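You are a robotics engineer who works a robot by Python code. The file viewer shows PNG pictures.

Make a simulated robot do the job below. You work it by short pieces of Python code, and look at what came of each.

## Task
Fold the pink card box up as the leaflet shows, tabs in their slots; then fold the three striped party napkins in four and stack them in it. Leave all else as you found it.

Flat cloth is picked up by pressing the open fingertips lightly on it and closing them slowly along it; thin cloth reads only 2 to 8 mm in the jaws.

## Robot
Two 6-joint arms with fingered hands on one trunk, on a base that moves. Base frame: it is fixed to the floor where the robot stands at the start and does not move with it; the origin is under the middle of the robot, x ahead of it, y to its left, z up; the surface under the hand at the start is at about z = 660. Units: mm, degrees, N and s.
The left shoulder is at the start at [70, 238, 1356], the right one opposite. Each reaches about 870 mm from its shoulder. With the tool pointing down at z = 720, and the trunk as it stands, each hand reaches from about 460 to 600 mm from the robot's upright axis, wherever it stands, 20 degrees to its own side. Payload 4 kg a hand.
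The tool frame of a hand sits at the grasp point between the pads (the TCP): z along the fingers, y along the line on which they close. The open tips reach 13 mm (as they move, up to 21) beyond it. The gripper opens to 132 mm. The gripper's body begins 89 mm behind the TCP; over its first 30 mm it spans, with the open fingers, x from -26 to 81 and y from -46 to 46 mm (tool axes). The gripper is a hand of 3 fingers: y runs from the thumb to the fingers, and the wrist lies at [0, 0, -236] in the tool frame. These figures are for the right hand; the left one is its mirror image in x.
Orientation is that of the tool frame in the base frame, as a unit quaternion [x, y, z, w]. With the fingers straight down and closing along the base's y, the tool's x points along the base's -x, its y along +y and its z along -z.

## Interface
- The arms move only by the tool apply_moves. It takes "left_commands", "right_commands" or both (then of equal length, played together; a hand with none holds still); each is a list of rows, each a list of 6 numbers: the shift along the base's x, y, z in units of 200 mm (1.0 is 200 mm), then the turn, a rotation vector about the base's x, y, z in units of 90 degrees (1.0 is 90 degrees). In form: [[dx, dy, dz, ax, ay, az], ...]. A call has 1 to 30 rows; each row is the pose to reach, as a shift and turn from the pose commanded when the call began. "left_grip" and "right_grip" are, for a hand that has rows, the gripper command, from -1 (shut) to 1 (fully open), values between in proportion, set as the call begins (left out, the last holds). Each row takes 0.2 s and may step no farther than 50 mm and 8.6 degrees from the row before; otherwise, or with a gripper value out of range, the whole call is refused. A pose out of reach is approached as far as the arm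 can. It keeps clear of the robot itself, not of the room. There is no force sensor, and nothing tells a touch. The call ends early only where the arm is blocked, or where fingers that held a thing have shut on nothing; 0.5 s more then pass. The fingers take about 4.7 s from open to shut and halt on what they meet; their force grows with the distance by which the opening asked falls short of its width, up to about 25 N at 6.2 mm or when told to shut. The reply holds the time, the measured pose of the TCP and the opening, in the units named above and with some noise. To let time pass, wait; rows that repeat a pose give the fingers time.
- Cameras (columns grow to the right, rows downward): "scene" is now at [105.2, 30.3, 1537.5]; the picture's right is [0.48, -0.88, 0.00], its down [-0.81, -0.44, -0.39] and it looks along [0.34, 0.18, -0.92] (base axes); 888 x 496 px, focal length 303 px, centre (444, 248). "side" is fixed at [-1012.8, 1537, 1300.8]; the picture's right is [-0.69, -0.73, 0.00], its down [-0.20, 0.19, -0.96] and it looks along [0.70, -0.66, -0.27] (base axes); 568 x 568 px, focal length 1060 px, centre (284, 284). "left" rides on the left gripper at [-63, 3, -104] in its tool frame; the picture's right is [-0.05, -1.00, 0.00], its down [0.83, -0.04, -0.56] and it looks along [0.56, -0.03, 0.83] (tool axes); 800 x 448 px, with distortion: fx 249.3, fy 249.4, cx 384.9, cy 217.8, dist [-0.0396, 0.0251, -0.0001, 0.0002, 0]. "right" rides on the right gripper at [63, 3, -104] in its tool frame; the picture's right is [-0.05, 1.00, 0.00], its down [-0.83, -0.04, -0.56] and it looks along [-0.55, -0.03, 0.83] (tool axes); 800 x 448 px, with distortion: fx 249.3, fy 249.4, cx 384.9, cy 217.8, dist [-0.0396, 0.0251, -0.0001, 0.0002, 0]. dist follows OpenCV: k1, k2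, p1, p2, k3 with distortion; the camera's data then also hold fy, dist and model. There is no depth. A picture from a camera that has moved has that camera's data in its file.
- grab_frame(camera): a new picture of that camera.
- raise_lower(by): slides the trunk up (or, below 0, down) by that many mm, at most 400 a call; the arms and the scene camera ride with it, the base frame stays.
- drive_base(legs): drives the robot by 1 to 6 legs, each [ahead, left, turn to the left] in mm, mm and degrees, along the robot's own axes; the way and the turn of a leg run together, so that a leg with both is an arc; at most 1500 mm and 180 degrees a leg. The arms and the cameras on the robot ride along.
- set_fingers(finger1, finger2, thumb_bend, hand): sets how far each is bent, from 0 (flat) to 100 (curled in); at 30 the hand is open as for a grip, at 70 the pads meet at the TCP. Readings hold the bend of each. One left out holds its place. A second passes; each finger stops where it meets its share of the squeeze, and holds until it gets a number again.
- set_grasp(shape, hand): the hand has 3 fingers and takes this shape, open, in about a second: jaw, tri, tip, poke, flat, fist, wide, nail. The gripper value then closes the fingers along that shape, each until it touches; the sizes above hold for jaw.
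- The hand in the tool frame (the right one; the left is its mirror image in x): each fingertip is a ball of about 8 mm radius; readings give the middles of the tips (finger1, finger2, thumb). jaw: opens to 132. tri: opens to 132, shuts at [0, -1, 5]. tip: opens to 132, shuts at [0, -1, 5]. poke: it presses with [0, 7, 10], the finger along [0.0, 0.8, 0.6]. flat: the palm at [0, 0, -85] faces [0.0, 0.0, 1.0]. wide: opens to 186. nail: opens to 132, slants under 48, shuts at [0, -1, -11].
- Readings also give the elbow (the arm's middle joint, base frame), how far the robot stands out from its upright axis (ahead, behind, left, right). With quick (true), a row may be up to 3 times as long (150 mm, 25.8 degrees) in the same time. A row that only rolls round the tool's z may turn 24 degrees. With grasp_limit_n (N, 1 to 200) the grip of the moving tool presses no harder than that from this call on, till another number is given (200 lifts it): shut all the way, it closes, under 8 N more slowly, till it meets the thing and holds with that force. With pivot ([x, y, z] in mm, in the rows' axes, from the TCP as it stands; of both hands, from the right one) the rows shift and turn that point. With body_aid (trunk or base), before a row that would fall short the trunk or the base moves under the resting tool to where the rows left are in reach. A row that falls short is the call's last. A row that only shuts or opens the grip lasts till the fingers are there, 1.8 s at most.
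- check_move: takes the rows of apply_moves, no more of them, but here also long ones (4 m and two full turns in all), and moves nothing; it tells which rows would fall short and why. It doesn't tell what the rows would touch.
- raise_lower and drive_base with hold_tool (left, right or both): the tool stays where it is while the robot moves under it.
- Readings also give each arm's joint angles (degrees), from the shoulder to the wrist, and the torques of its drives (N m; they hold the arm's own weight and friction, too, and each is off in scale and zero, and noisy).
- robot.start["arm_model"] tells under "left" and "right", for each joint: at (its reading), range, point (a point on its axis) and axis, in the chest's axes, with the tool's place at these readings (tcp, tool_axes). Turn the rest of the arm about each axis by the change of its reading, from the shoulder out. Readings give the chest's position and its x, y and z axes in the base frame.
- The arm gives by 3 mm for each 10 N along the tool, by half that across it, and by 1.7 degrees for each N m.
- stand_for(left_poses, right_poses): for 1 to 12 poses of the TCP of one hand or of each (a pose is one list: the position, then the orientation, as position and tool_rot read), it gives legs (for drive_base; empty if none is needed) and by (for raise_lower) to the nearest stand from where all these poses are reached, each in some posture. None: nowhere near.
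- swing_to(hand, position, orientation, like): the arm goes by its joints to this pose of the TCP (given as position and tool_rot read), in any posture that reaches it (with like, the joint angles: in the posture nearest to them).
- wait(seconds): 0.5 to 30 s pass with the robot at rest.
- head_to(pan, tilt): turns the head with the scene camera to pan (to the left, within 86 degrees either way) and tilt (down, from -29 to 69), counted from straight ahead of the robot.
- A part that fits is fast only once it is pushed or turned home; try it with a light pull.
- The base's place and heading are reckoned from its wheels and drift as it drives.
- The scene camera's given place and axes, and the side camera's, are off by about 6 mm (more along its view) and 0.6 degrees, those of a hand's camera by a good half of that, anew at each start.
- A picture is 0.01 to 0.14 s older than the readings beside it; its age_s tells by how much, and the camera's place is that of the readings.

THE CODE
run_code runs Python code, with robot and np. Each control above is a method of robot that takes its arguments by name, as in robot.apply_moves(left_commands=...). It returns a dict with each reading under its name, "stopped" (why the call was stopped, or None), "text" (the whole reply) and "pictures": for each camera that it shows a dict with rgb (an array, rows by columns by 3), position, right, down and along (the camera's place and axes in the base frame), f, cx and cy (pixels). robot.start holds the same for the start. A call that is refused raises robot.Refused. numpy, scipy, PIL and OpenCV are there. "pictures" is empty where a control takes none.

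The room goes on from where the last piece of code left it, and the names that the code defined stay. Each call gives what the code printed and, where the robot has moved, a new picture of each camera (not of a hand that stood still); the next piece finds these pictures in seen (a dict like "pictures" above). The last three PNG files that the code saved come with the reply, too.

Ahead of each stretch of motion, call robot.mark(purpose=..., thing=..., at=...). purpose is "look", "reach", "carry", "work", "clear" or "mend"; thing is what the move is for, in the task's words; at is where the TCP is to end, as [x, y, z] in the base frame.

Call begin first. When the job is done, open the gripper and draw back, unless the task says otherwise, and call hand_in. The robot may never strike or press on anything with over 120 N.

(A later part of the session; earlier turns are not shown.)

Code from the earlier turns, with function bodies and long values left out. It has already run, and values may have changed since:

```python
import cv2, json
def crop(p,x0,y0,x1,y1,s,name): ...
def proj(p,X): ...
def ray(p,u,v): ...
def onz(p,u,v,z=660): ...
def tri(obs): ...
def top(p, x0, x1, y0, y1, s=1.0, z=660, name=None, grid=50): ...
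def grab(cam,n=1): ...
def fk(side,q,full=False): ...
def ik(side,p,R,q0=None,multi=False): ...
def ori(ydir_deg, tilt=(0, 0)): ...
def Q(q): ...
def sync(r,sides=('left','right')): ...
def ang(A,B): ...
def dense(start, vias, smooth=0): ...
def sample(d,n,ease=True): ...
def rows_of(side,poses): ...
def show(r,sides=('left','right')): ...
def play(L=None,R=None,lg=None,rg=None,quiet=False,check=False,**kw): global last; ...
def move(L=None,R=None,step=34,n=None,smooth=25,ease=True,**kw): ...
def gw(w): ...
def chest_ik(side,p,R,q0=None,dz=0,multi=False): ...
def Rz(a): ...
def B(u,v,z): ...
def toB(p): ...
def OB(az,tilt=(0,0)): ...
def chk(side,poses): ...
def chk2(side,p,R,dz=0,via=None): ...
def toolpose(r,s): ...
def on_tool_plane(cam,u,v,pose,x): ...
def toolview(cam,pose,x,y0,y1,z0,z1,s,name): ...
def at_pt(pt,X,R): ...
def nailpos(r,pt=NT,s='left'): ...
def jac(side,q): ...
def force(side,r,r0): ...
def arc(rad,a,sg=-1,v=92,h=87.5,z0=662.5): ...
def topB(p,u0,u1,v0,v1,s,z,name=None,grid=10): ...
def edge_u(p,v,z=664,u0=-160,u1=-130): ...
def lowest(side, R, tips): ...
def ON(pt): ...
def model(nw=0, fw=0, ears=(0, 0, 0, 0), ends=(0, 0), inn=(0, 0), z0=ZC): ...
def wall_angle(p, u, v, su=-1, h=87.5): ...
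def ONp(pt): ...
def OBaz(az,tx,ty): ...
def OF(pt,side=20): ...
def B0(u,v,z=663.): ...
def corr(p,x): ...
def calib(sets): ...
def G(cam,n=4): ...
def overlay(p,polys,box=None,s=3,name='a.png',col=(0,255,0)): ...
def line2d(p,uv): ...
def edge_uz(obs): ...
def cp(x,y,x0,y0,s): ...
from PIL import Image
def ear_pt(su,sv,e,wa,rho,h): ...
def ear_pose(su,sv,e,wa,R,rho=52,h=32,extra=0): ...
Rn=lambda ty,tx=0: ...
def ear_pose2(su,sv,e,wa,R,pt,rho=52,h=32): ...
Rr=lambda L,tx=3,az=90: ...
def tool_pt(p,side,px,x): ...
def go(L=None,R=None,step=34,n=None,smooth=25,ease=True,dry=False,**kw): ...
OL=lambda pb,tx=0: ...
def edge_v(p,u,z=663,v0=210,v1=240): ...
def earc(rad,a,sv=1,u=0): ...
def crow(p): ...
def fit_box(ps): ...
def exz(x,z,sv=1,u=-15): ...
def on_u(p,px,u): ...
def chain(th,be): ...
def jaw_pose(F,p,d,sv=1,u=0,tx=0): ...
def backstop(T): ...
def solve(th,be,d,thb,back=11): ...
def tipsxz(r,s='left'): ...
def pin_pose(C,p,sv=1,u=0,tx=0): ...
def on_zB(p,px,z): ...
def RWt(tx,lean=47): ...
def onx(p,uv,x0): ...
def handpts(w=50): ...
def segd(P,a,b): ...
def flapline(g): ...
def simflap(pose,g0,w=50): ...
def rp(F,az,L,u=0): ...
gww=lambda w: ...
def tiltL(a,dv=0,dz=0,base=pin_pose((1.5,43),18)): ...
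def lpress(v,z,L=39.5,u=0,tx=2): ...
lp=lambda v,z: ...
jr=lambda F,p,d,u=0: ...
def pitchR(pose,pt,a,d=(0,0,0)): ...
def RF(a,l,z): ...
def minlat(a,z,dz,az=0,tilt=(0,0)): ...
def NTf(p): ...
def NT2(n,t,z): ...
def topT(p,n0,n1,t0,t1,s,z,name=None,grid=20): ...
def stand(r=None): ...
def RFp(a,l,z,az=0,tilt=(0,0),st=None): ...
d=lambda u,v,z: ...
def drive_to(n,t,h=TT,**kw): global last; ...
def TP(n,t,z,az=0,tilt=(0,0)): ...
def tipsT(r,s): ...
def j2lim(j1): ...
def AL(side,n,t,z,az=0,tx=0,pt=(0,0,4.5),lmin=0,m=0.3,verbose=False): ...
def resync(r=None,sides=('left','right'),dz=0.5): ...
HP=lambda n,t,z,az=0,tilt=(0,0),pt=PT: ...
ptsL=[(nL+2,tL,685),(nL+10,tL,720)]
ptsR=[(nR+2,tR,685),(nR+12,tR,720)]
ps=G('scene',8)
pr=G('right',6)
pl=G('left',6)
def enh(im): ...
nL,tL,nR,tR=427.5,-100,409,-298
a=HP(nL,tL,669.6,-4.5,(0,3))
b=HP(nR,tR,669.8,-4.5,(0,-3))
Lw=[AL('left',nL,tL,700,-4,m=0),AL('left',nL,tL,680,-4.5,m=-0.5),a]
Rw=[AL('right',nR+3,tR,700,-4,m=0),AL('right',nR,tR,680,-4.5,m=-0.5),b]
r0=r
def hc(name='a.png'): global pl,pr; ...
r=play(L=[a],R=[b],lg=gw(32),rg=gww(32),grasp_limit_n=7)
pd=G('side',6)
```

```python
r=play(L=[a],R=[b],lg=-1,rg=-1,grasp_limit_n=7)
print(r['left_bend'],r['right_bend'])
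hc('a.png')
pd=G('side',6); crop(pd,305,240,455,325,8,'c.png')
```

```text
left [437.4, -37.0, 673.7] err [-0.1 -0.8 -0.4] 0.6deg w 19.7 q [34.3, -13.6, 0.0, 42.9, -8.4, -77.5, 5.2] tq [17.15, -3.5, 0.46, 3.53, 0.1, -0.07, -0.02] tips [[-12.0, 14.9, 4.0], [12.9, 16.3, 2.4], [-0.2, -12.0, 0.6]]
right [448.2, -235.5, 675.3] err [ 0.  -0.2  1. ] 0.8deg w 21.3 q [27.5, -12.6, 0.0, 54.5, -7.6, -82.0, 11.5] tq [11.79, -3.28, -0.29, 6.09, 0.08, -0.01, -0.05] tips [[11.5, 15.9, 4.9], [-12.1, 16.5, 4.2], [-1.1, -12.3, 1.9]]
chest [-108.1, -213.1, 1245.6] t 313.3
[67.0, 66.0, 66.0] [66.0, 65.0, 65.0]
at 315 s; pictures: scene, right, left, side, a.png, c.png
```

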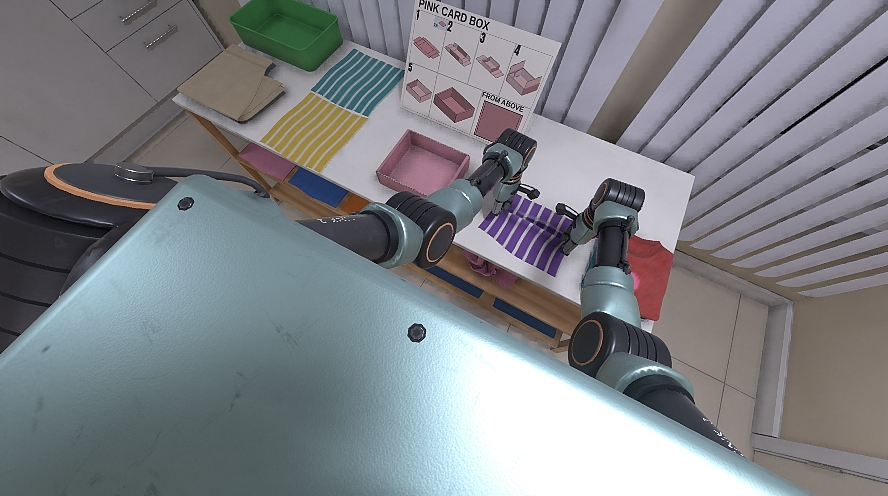

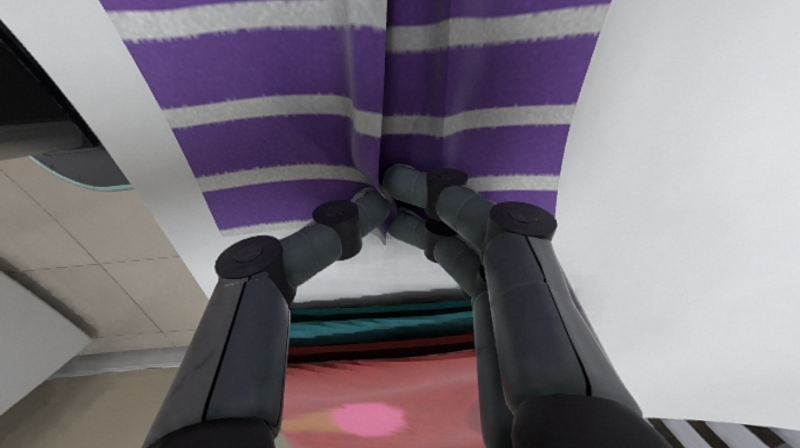

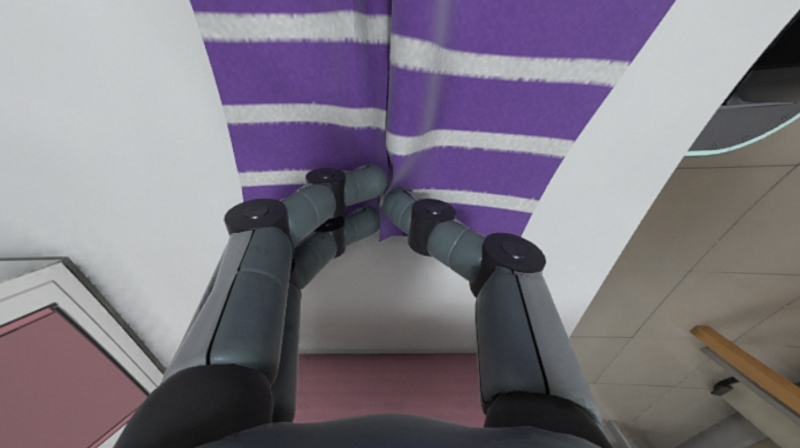

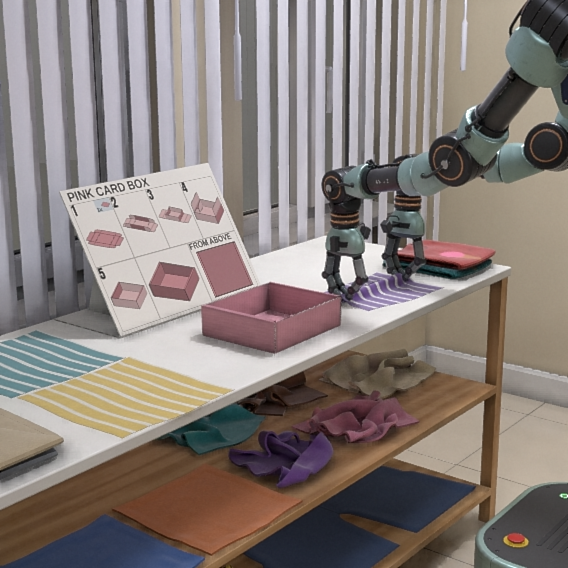

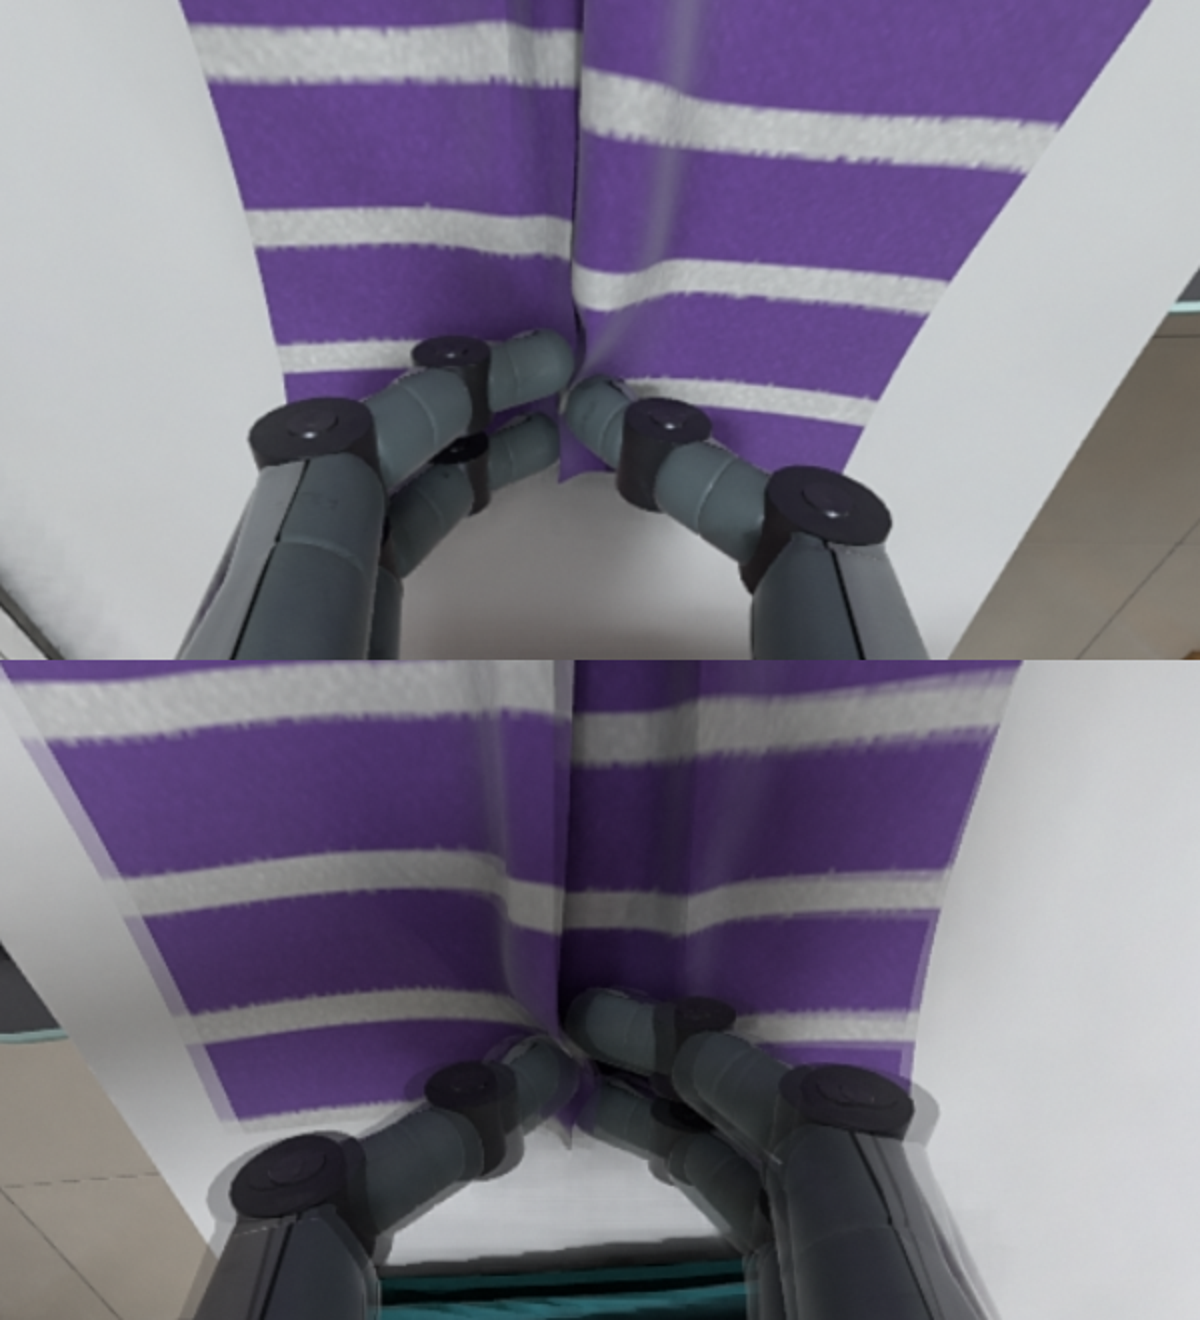

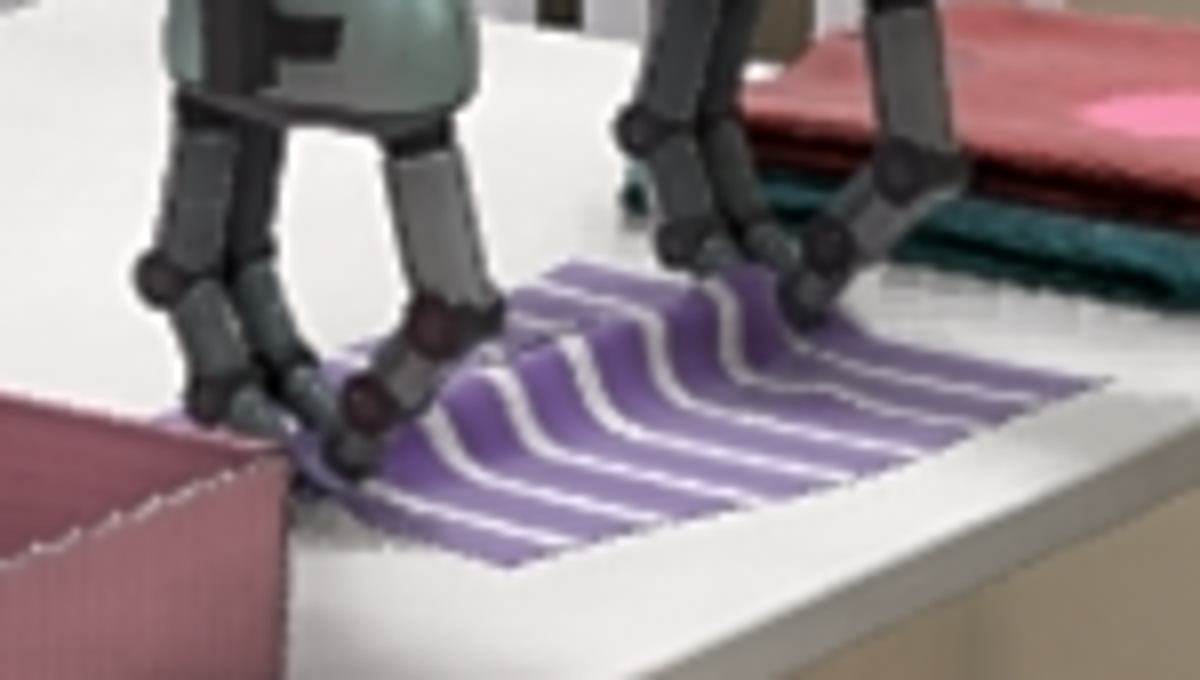

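```python
Lw=[AL('left',nL,tL,682,-4.5,m=-0.3),AL('left',nL+5,tL,715,-4.5,m=0)]; Rw=[AL('right',nR,tR,682,-4.5,m=-0.3),AL('right',nR+8,tR,715,-4.5,m=0)]
robot.mark(purpose='work',thing='purple striped napkin (first fold)',at=Rw[-1][0].tolist())
r=go(L=Lw,R=Rw,n=6,smooth=5)
hc('a.png')
pd=G('side',6); crop(pd,305,220,455,325,8,'c.png')
```

```text
left [442.2, -36.2, 719.1] err [-0.2 -1.  -0.4] 0.7deg w 5.4 q [32.0, -12.9, 0.0, 55.1, -3.9, -86.9, 2.8] tq [16.88, -4.15, 0.47, 3.91, 0.09, -0.03, -0.04] tips [[-12.1, 7.2, 4.0], [12.5, 8.2, 3.6], [-0.4, -6.0, 1.8]]
right [456.2, -235.0, 721.5] err [ 0.  -0.4  2.1] 0.5deg w 4.3 q [27.3, -10.8, 0.0, 63.5, -0.2, -90.2, 9.6] tq [12.18, -2.74, 0.03, 5.73, 0.17, 0.08, 0.0] tips [[11.6, 7.3, 4.9], [-12.5, 7.8, 2.9], [0.2, -5.4, 2.5]]
chest [-108.0, -213.1, 1245.6] t 316.2
at 316 s; pictures: scene, right, left, side, a.png, c.png
```

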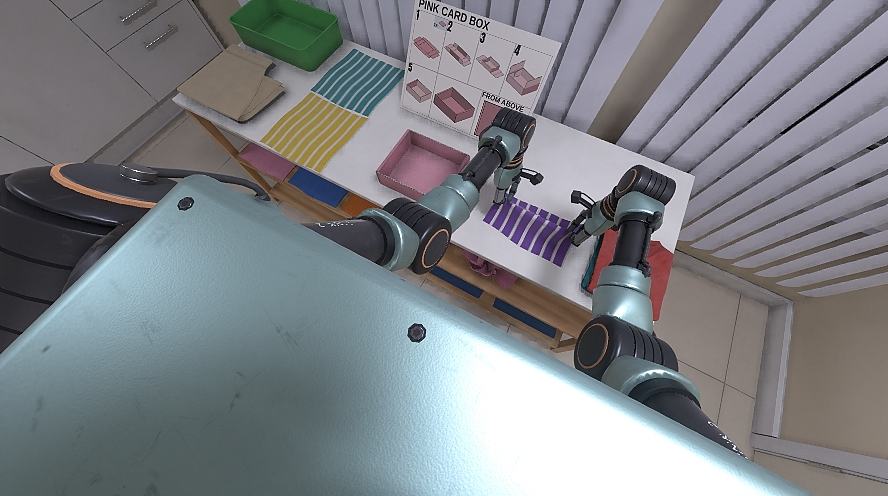

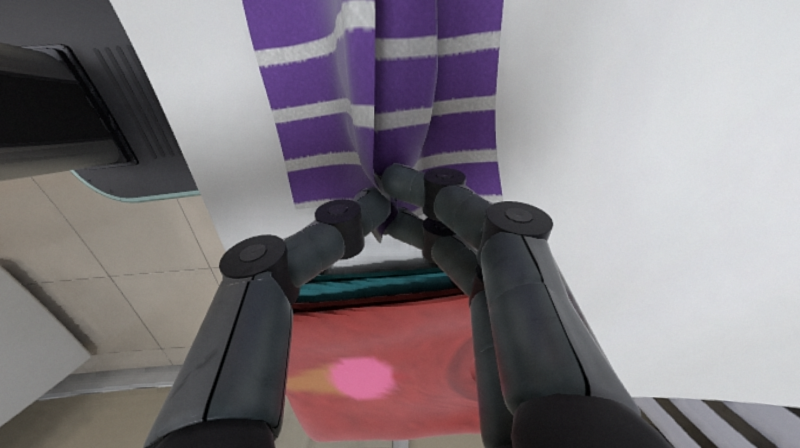

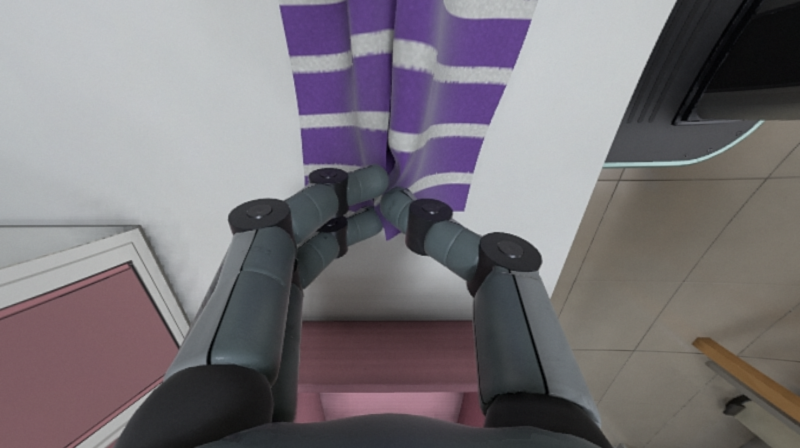

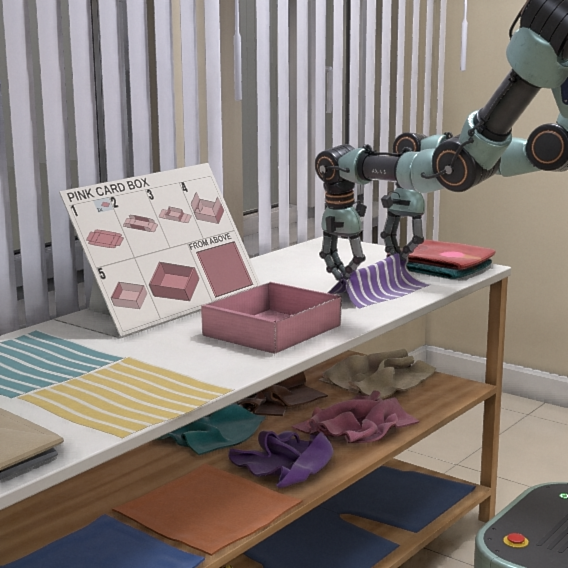

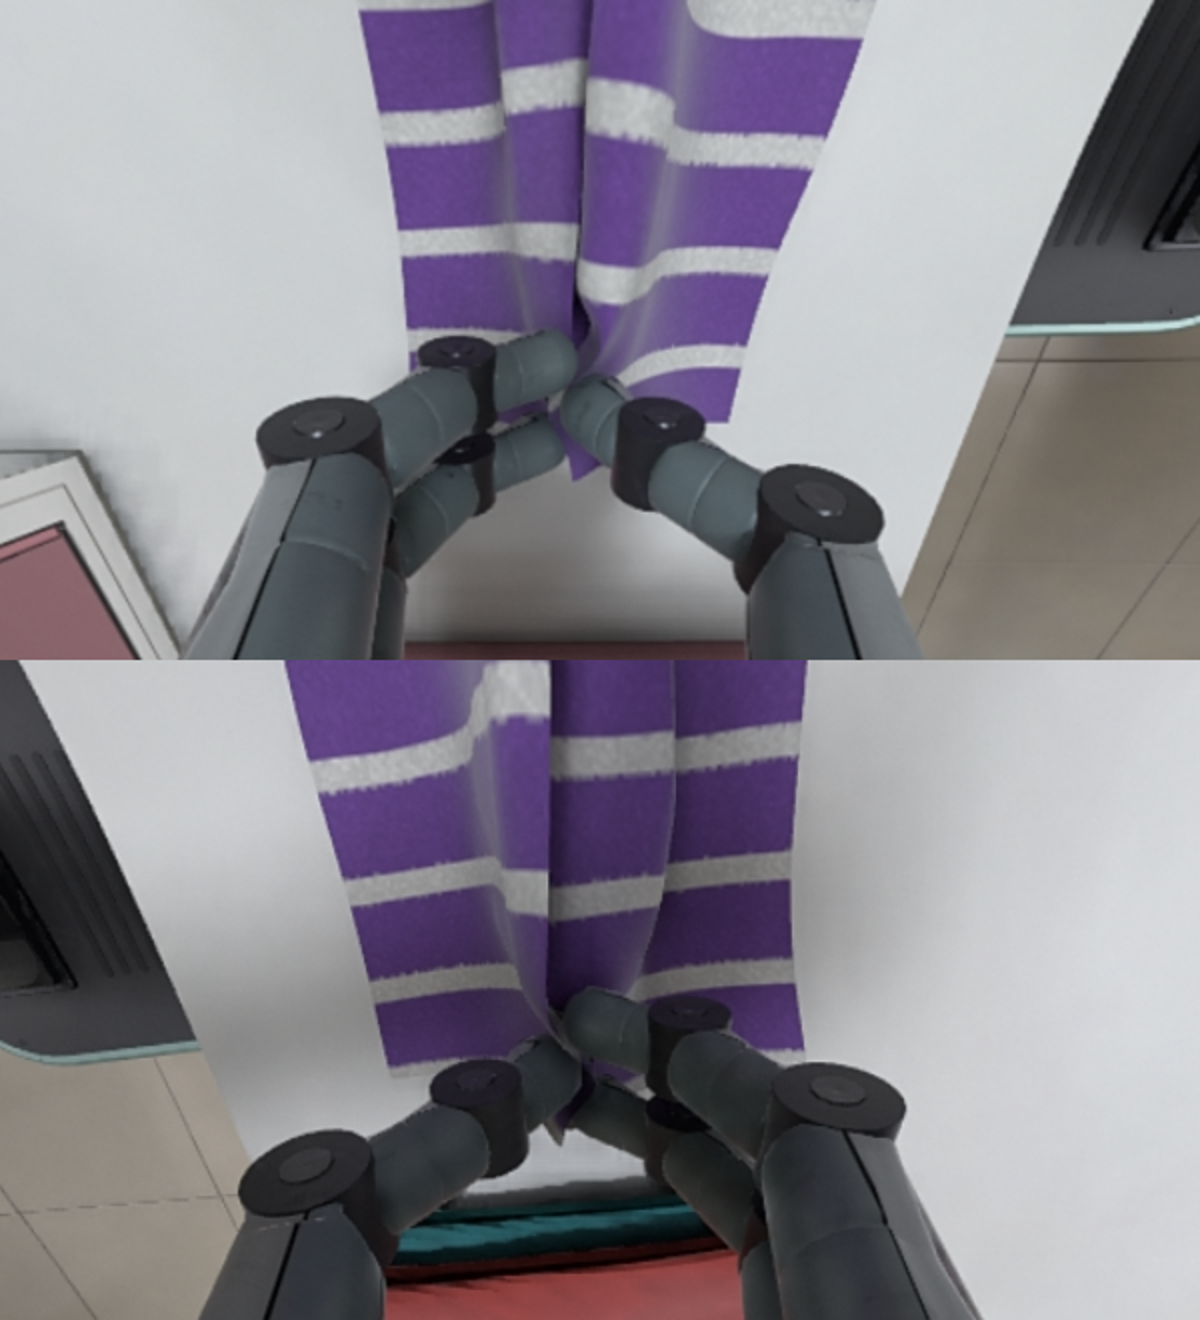

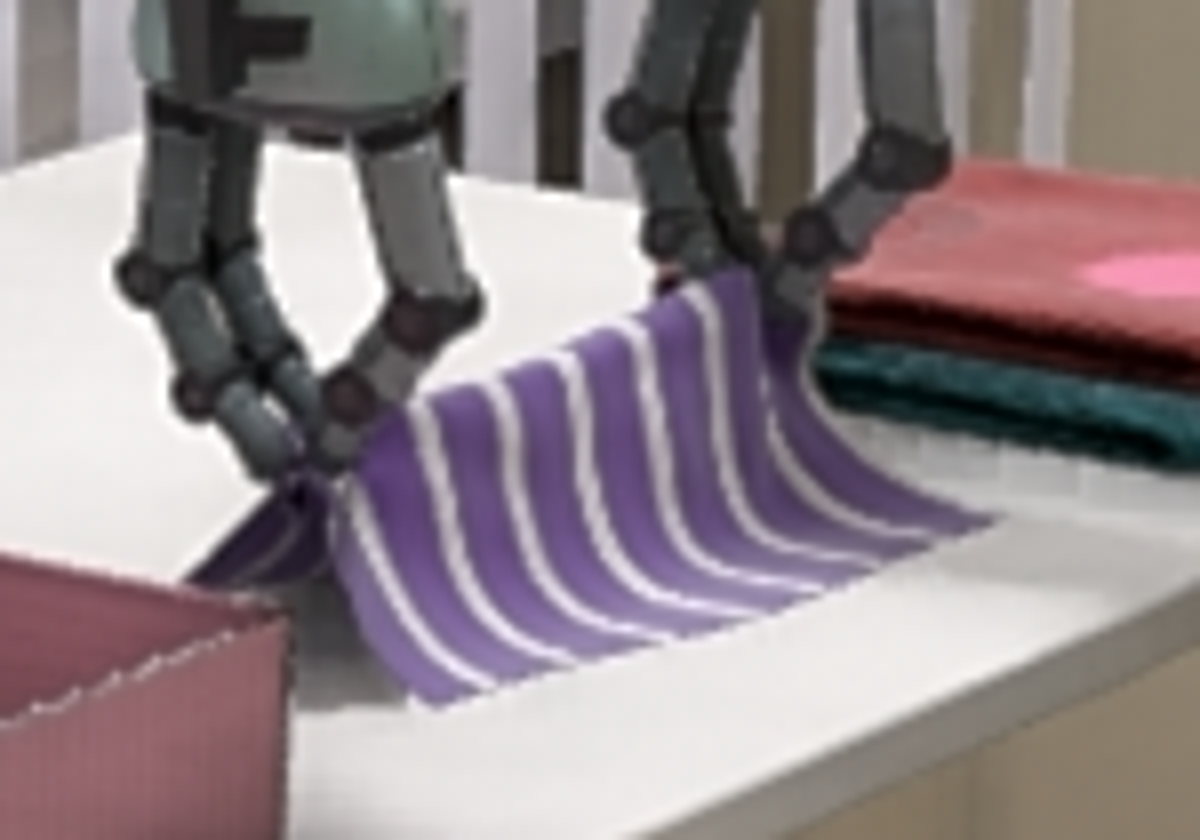

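```python
Lw=[AL('left',447,-99,745,-2.5,m=0,verbose=True),AL('left',466,-97,778,0,m=0,verbose=True)]; Rw=[AL('right',438,-298.5,745,-2.5,m=0),AL('right',466,-298,778,0,m=0,verbose=True)]
robot.mark(purpose='work',thing='purple striped napkin (first fold)',at=Rw[-1][0].tolist())
r=go(L=Lw,R=Rw,n=7,smooth=8)
hc('a.png')
pd=G('side',6); crop(pd,290,190,455,325,7,'c.png')
ps=G('scene',4); crop(ps,460,140,620,290,7,'b.png')
```

```text
left (447, -99, 745) lean 5.0 [ 36. -14.   0.  54.  -6. -90.   5.] e 0.0
left (466, -97, 778) lean 0.0 [ 41. -15.   0.  51. -11. -93.   9.] e 0.0
right (466, -298, 778) lean 0.0 [ 40. -14.   0.  53. -11. -94.   9.] e 0.0
left [474.8, -28.7, 782.0] err [-0.4 -0.8 -0.5] 0.5deg w 5.4 q [40.2, -15.6, 0.0, 52.6, -11.8, -93.3, 9.4] tq [18.95, -3.21, 0.53, 3.89, 0.07, -0.01, 0.02] tips [[-12.1, 7.2, 4.0], [12.5, 8.2, 3.6], [-0.4, -6.0, 1.8]]
right [505.0, -226.9, 784.4] err [ 0.5 -0.2  1.9] 0.9deg w 4.3 q [39.6, -13.9, 0.0, 54.6, -9.9, -94.6, 8.3] tq [13.75, -3.03, 0.07, 6.08, -0.02, -0.01, -0.04] tips [[11.6, 7.3, 4.9], [-12.5, 7.8, 2.9], [0.2, -5.4, 2.5]]
chest [-107.8, -213.0, 1245.6] t 318.8
at 319 s; pictures: scene, right, left, side, a.png, c.png, b.png
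```

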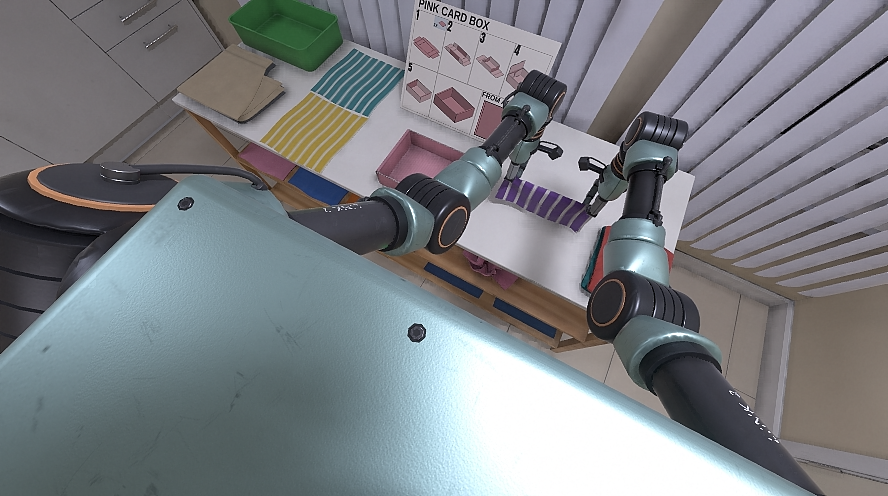

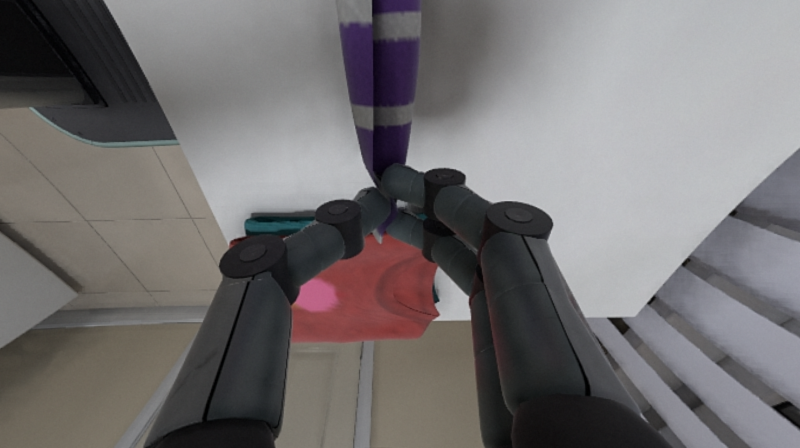

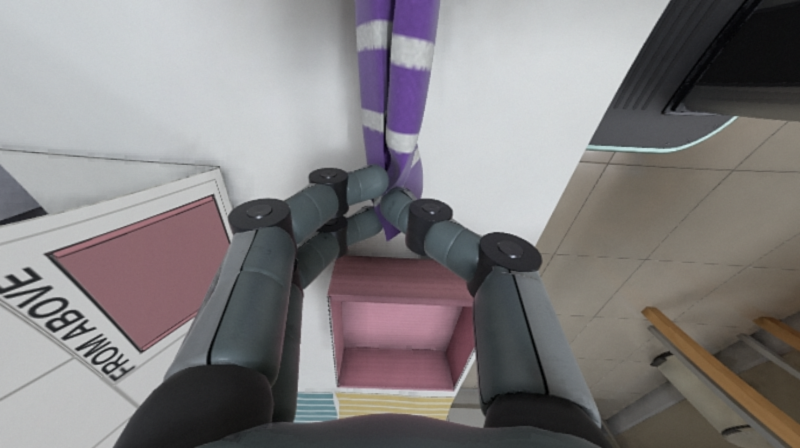

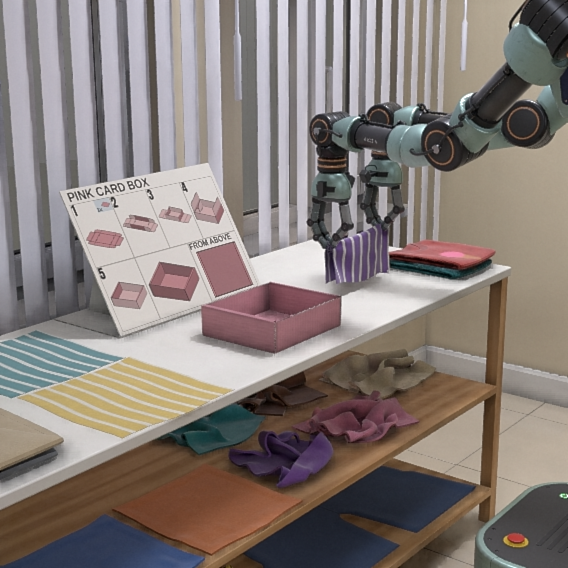

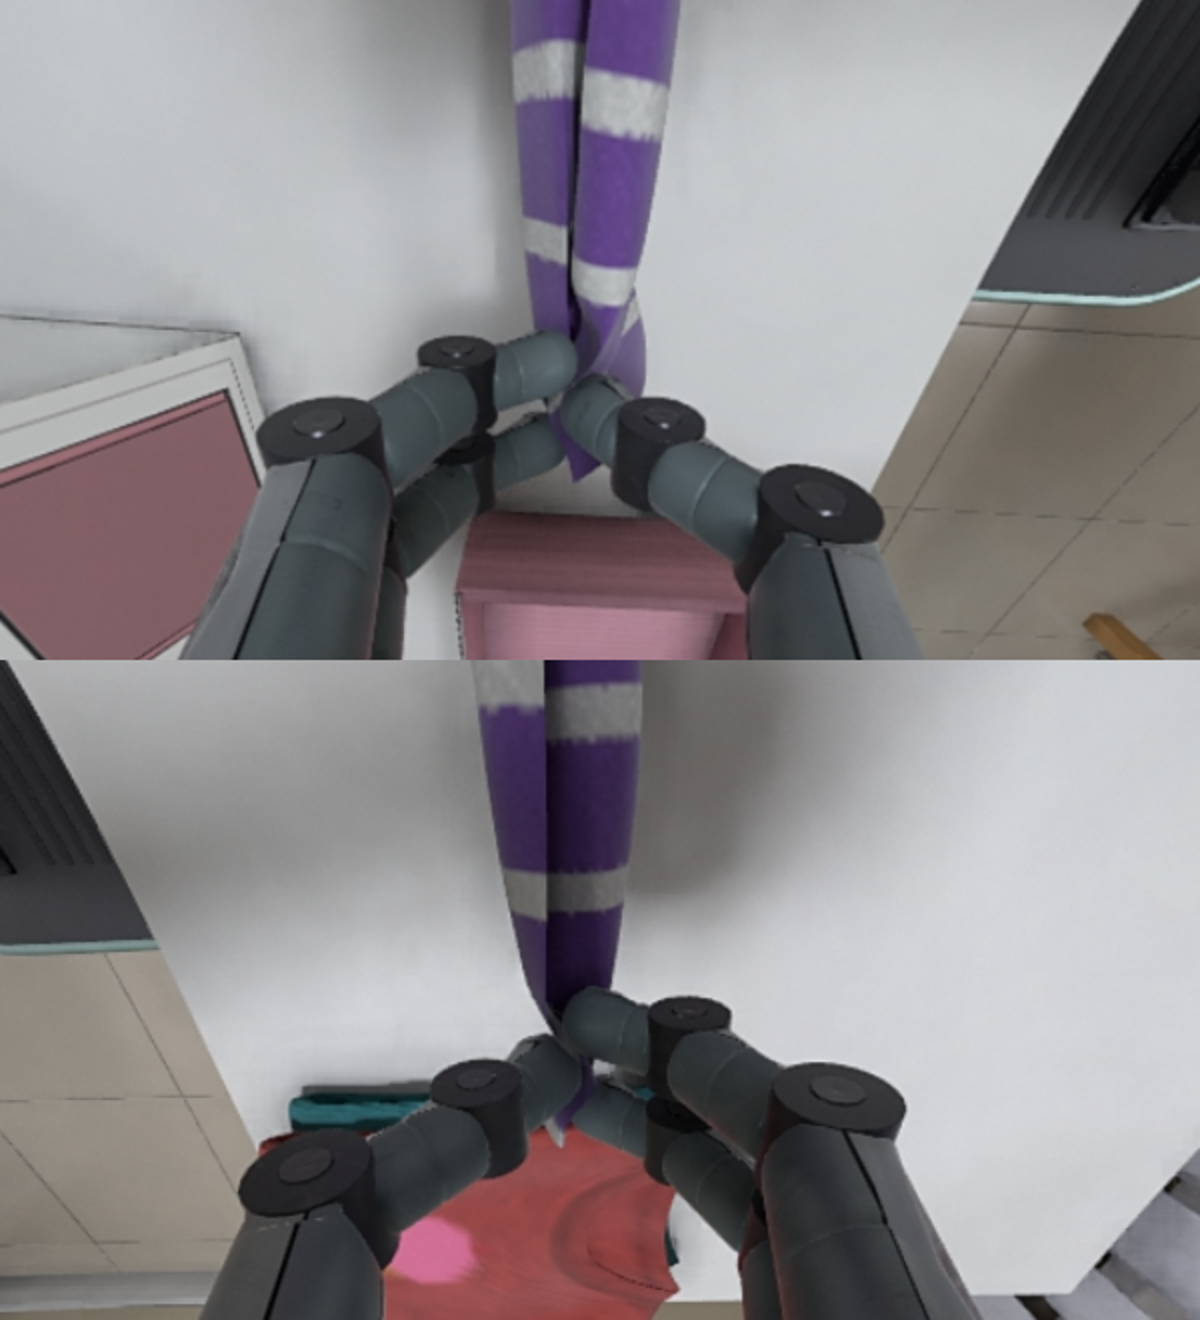

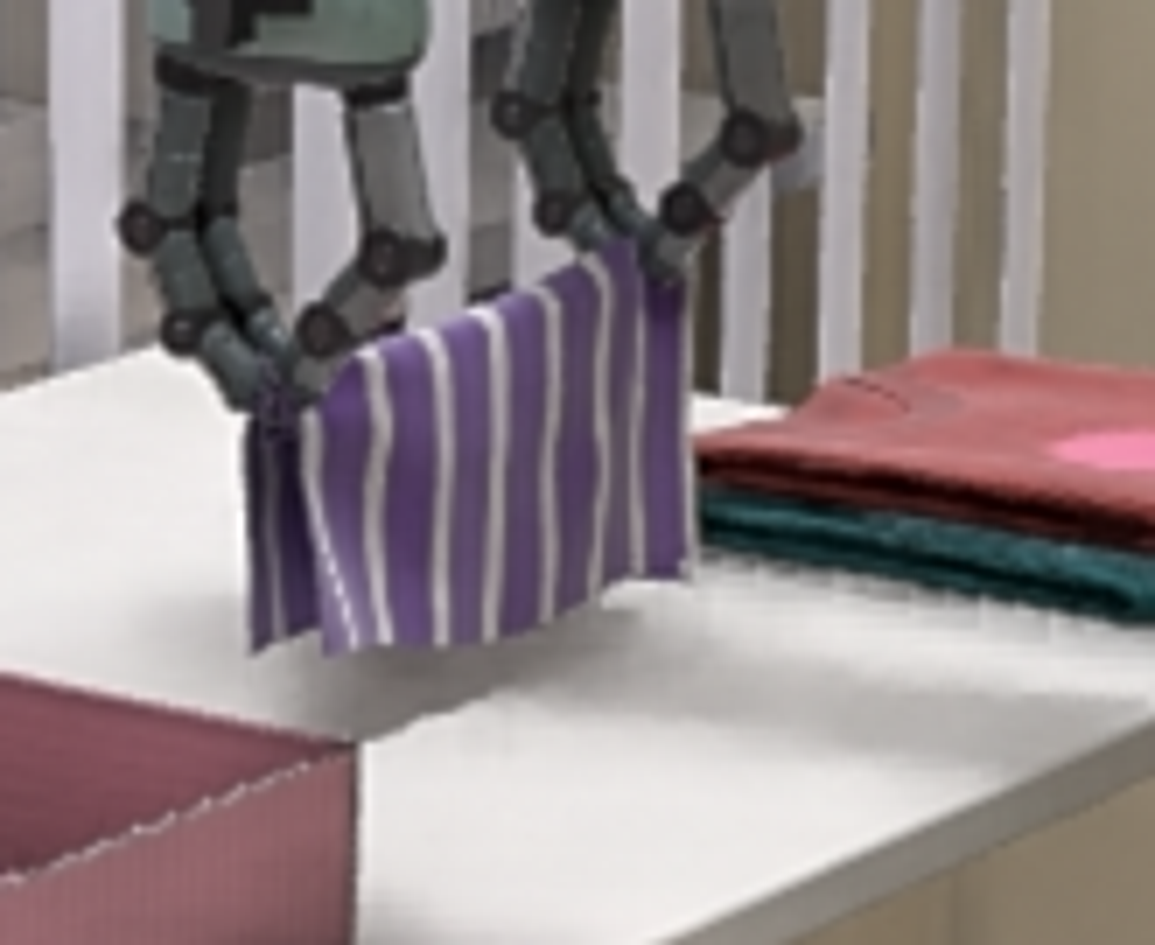

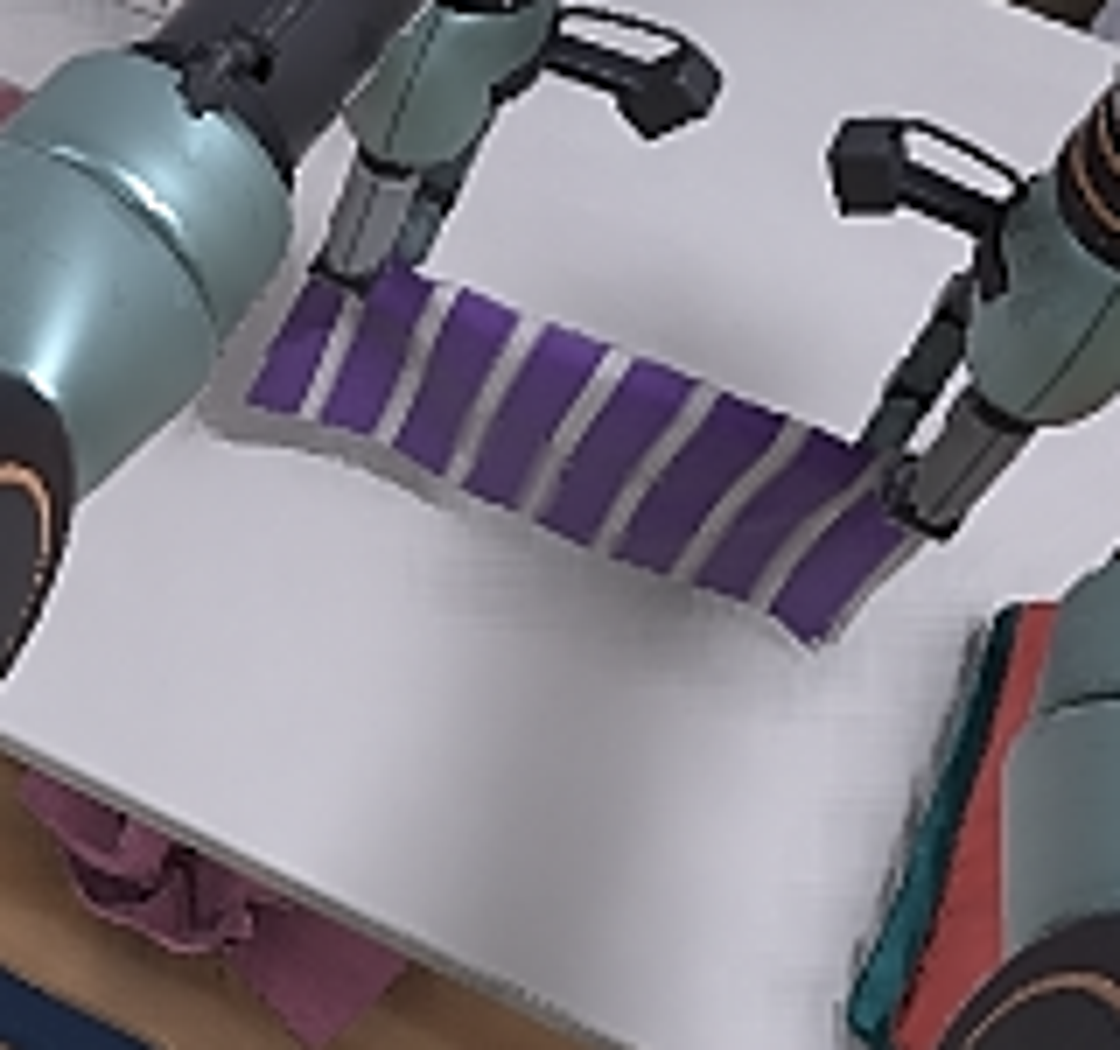

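```python
import inspect
ps=G('side',6); pc=G('scene',4)
Image.fromarray(ps['rgb'][170:345,270:475]).resize((1230,1050),Image.BICUBIC).save('a.png')
Image.fromarray(pc['rgb']).resize((1776,992),Image.BICUBIC).save('b.png')
hc('c.png')
```

```text
at 319 s; pictures: a.png, b.png, c.png
```

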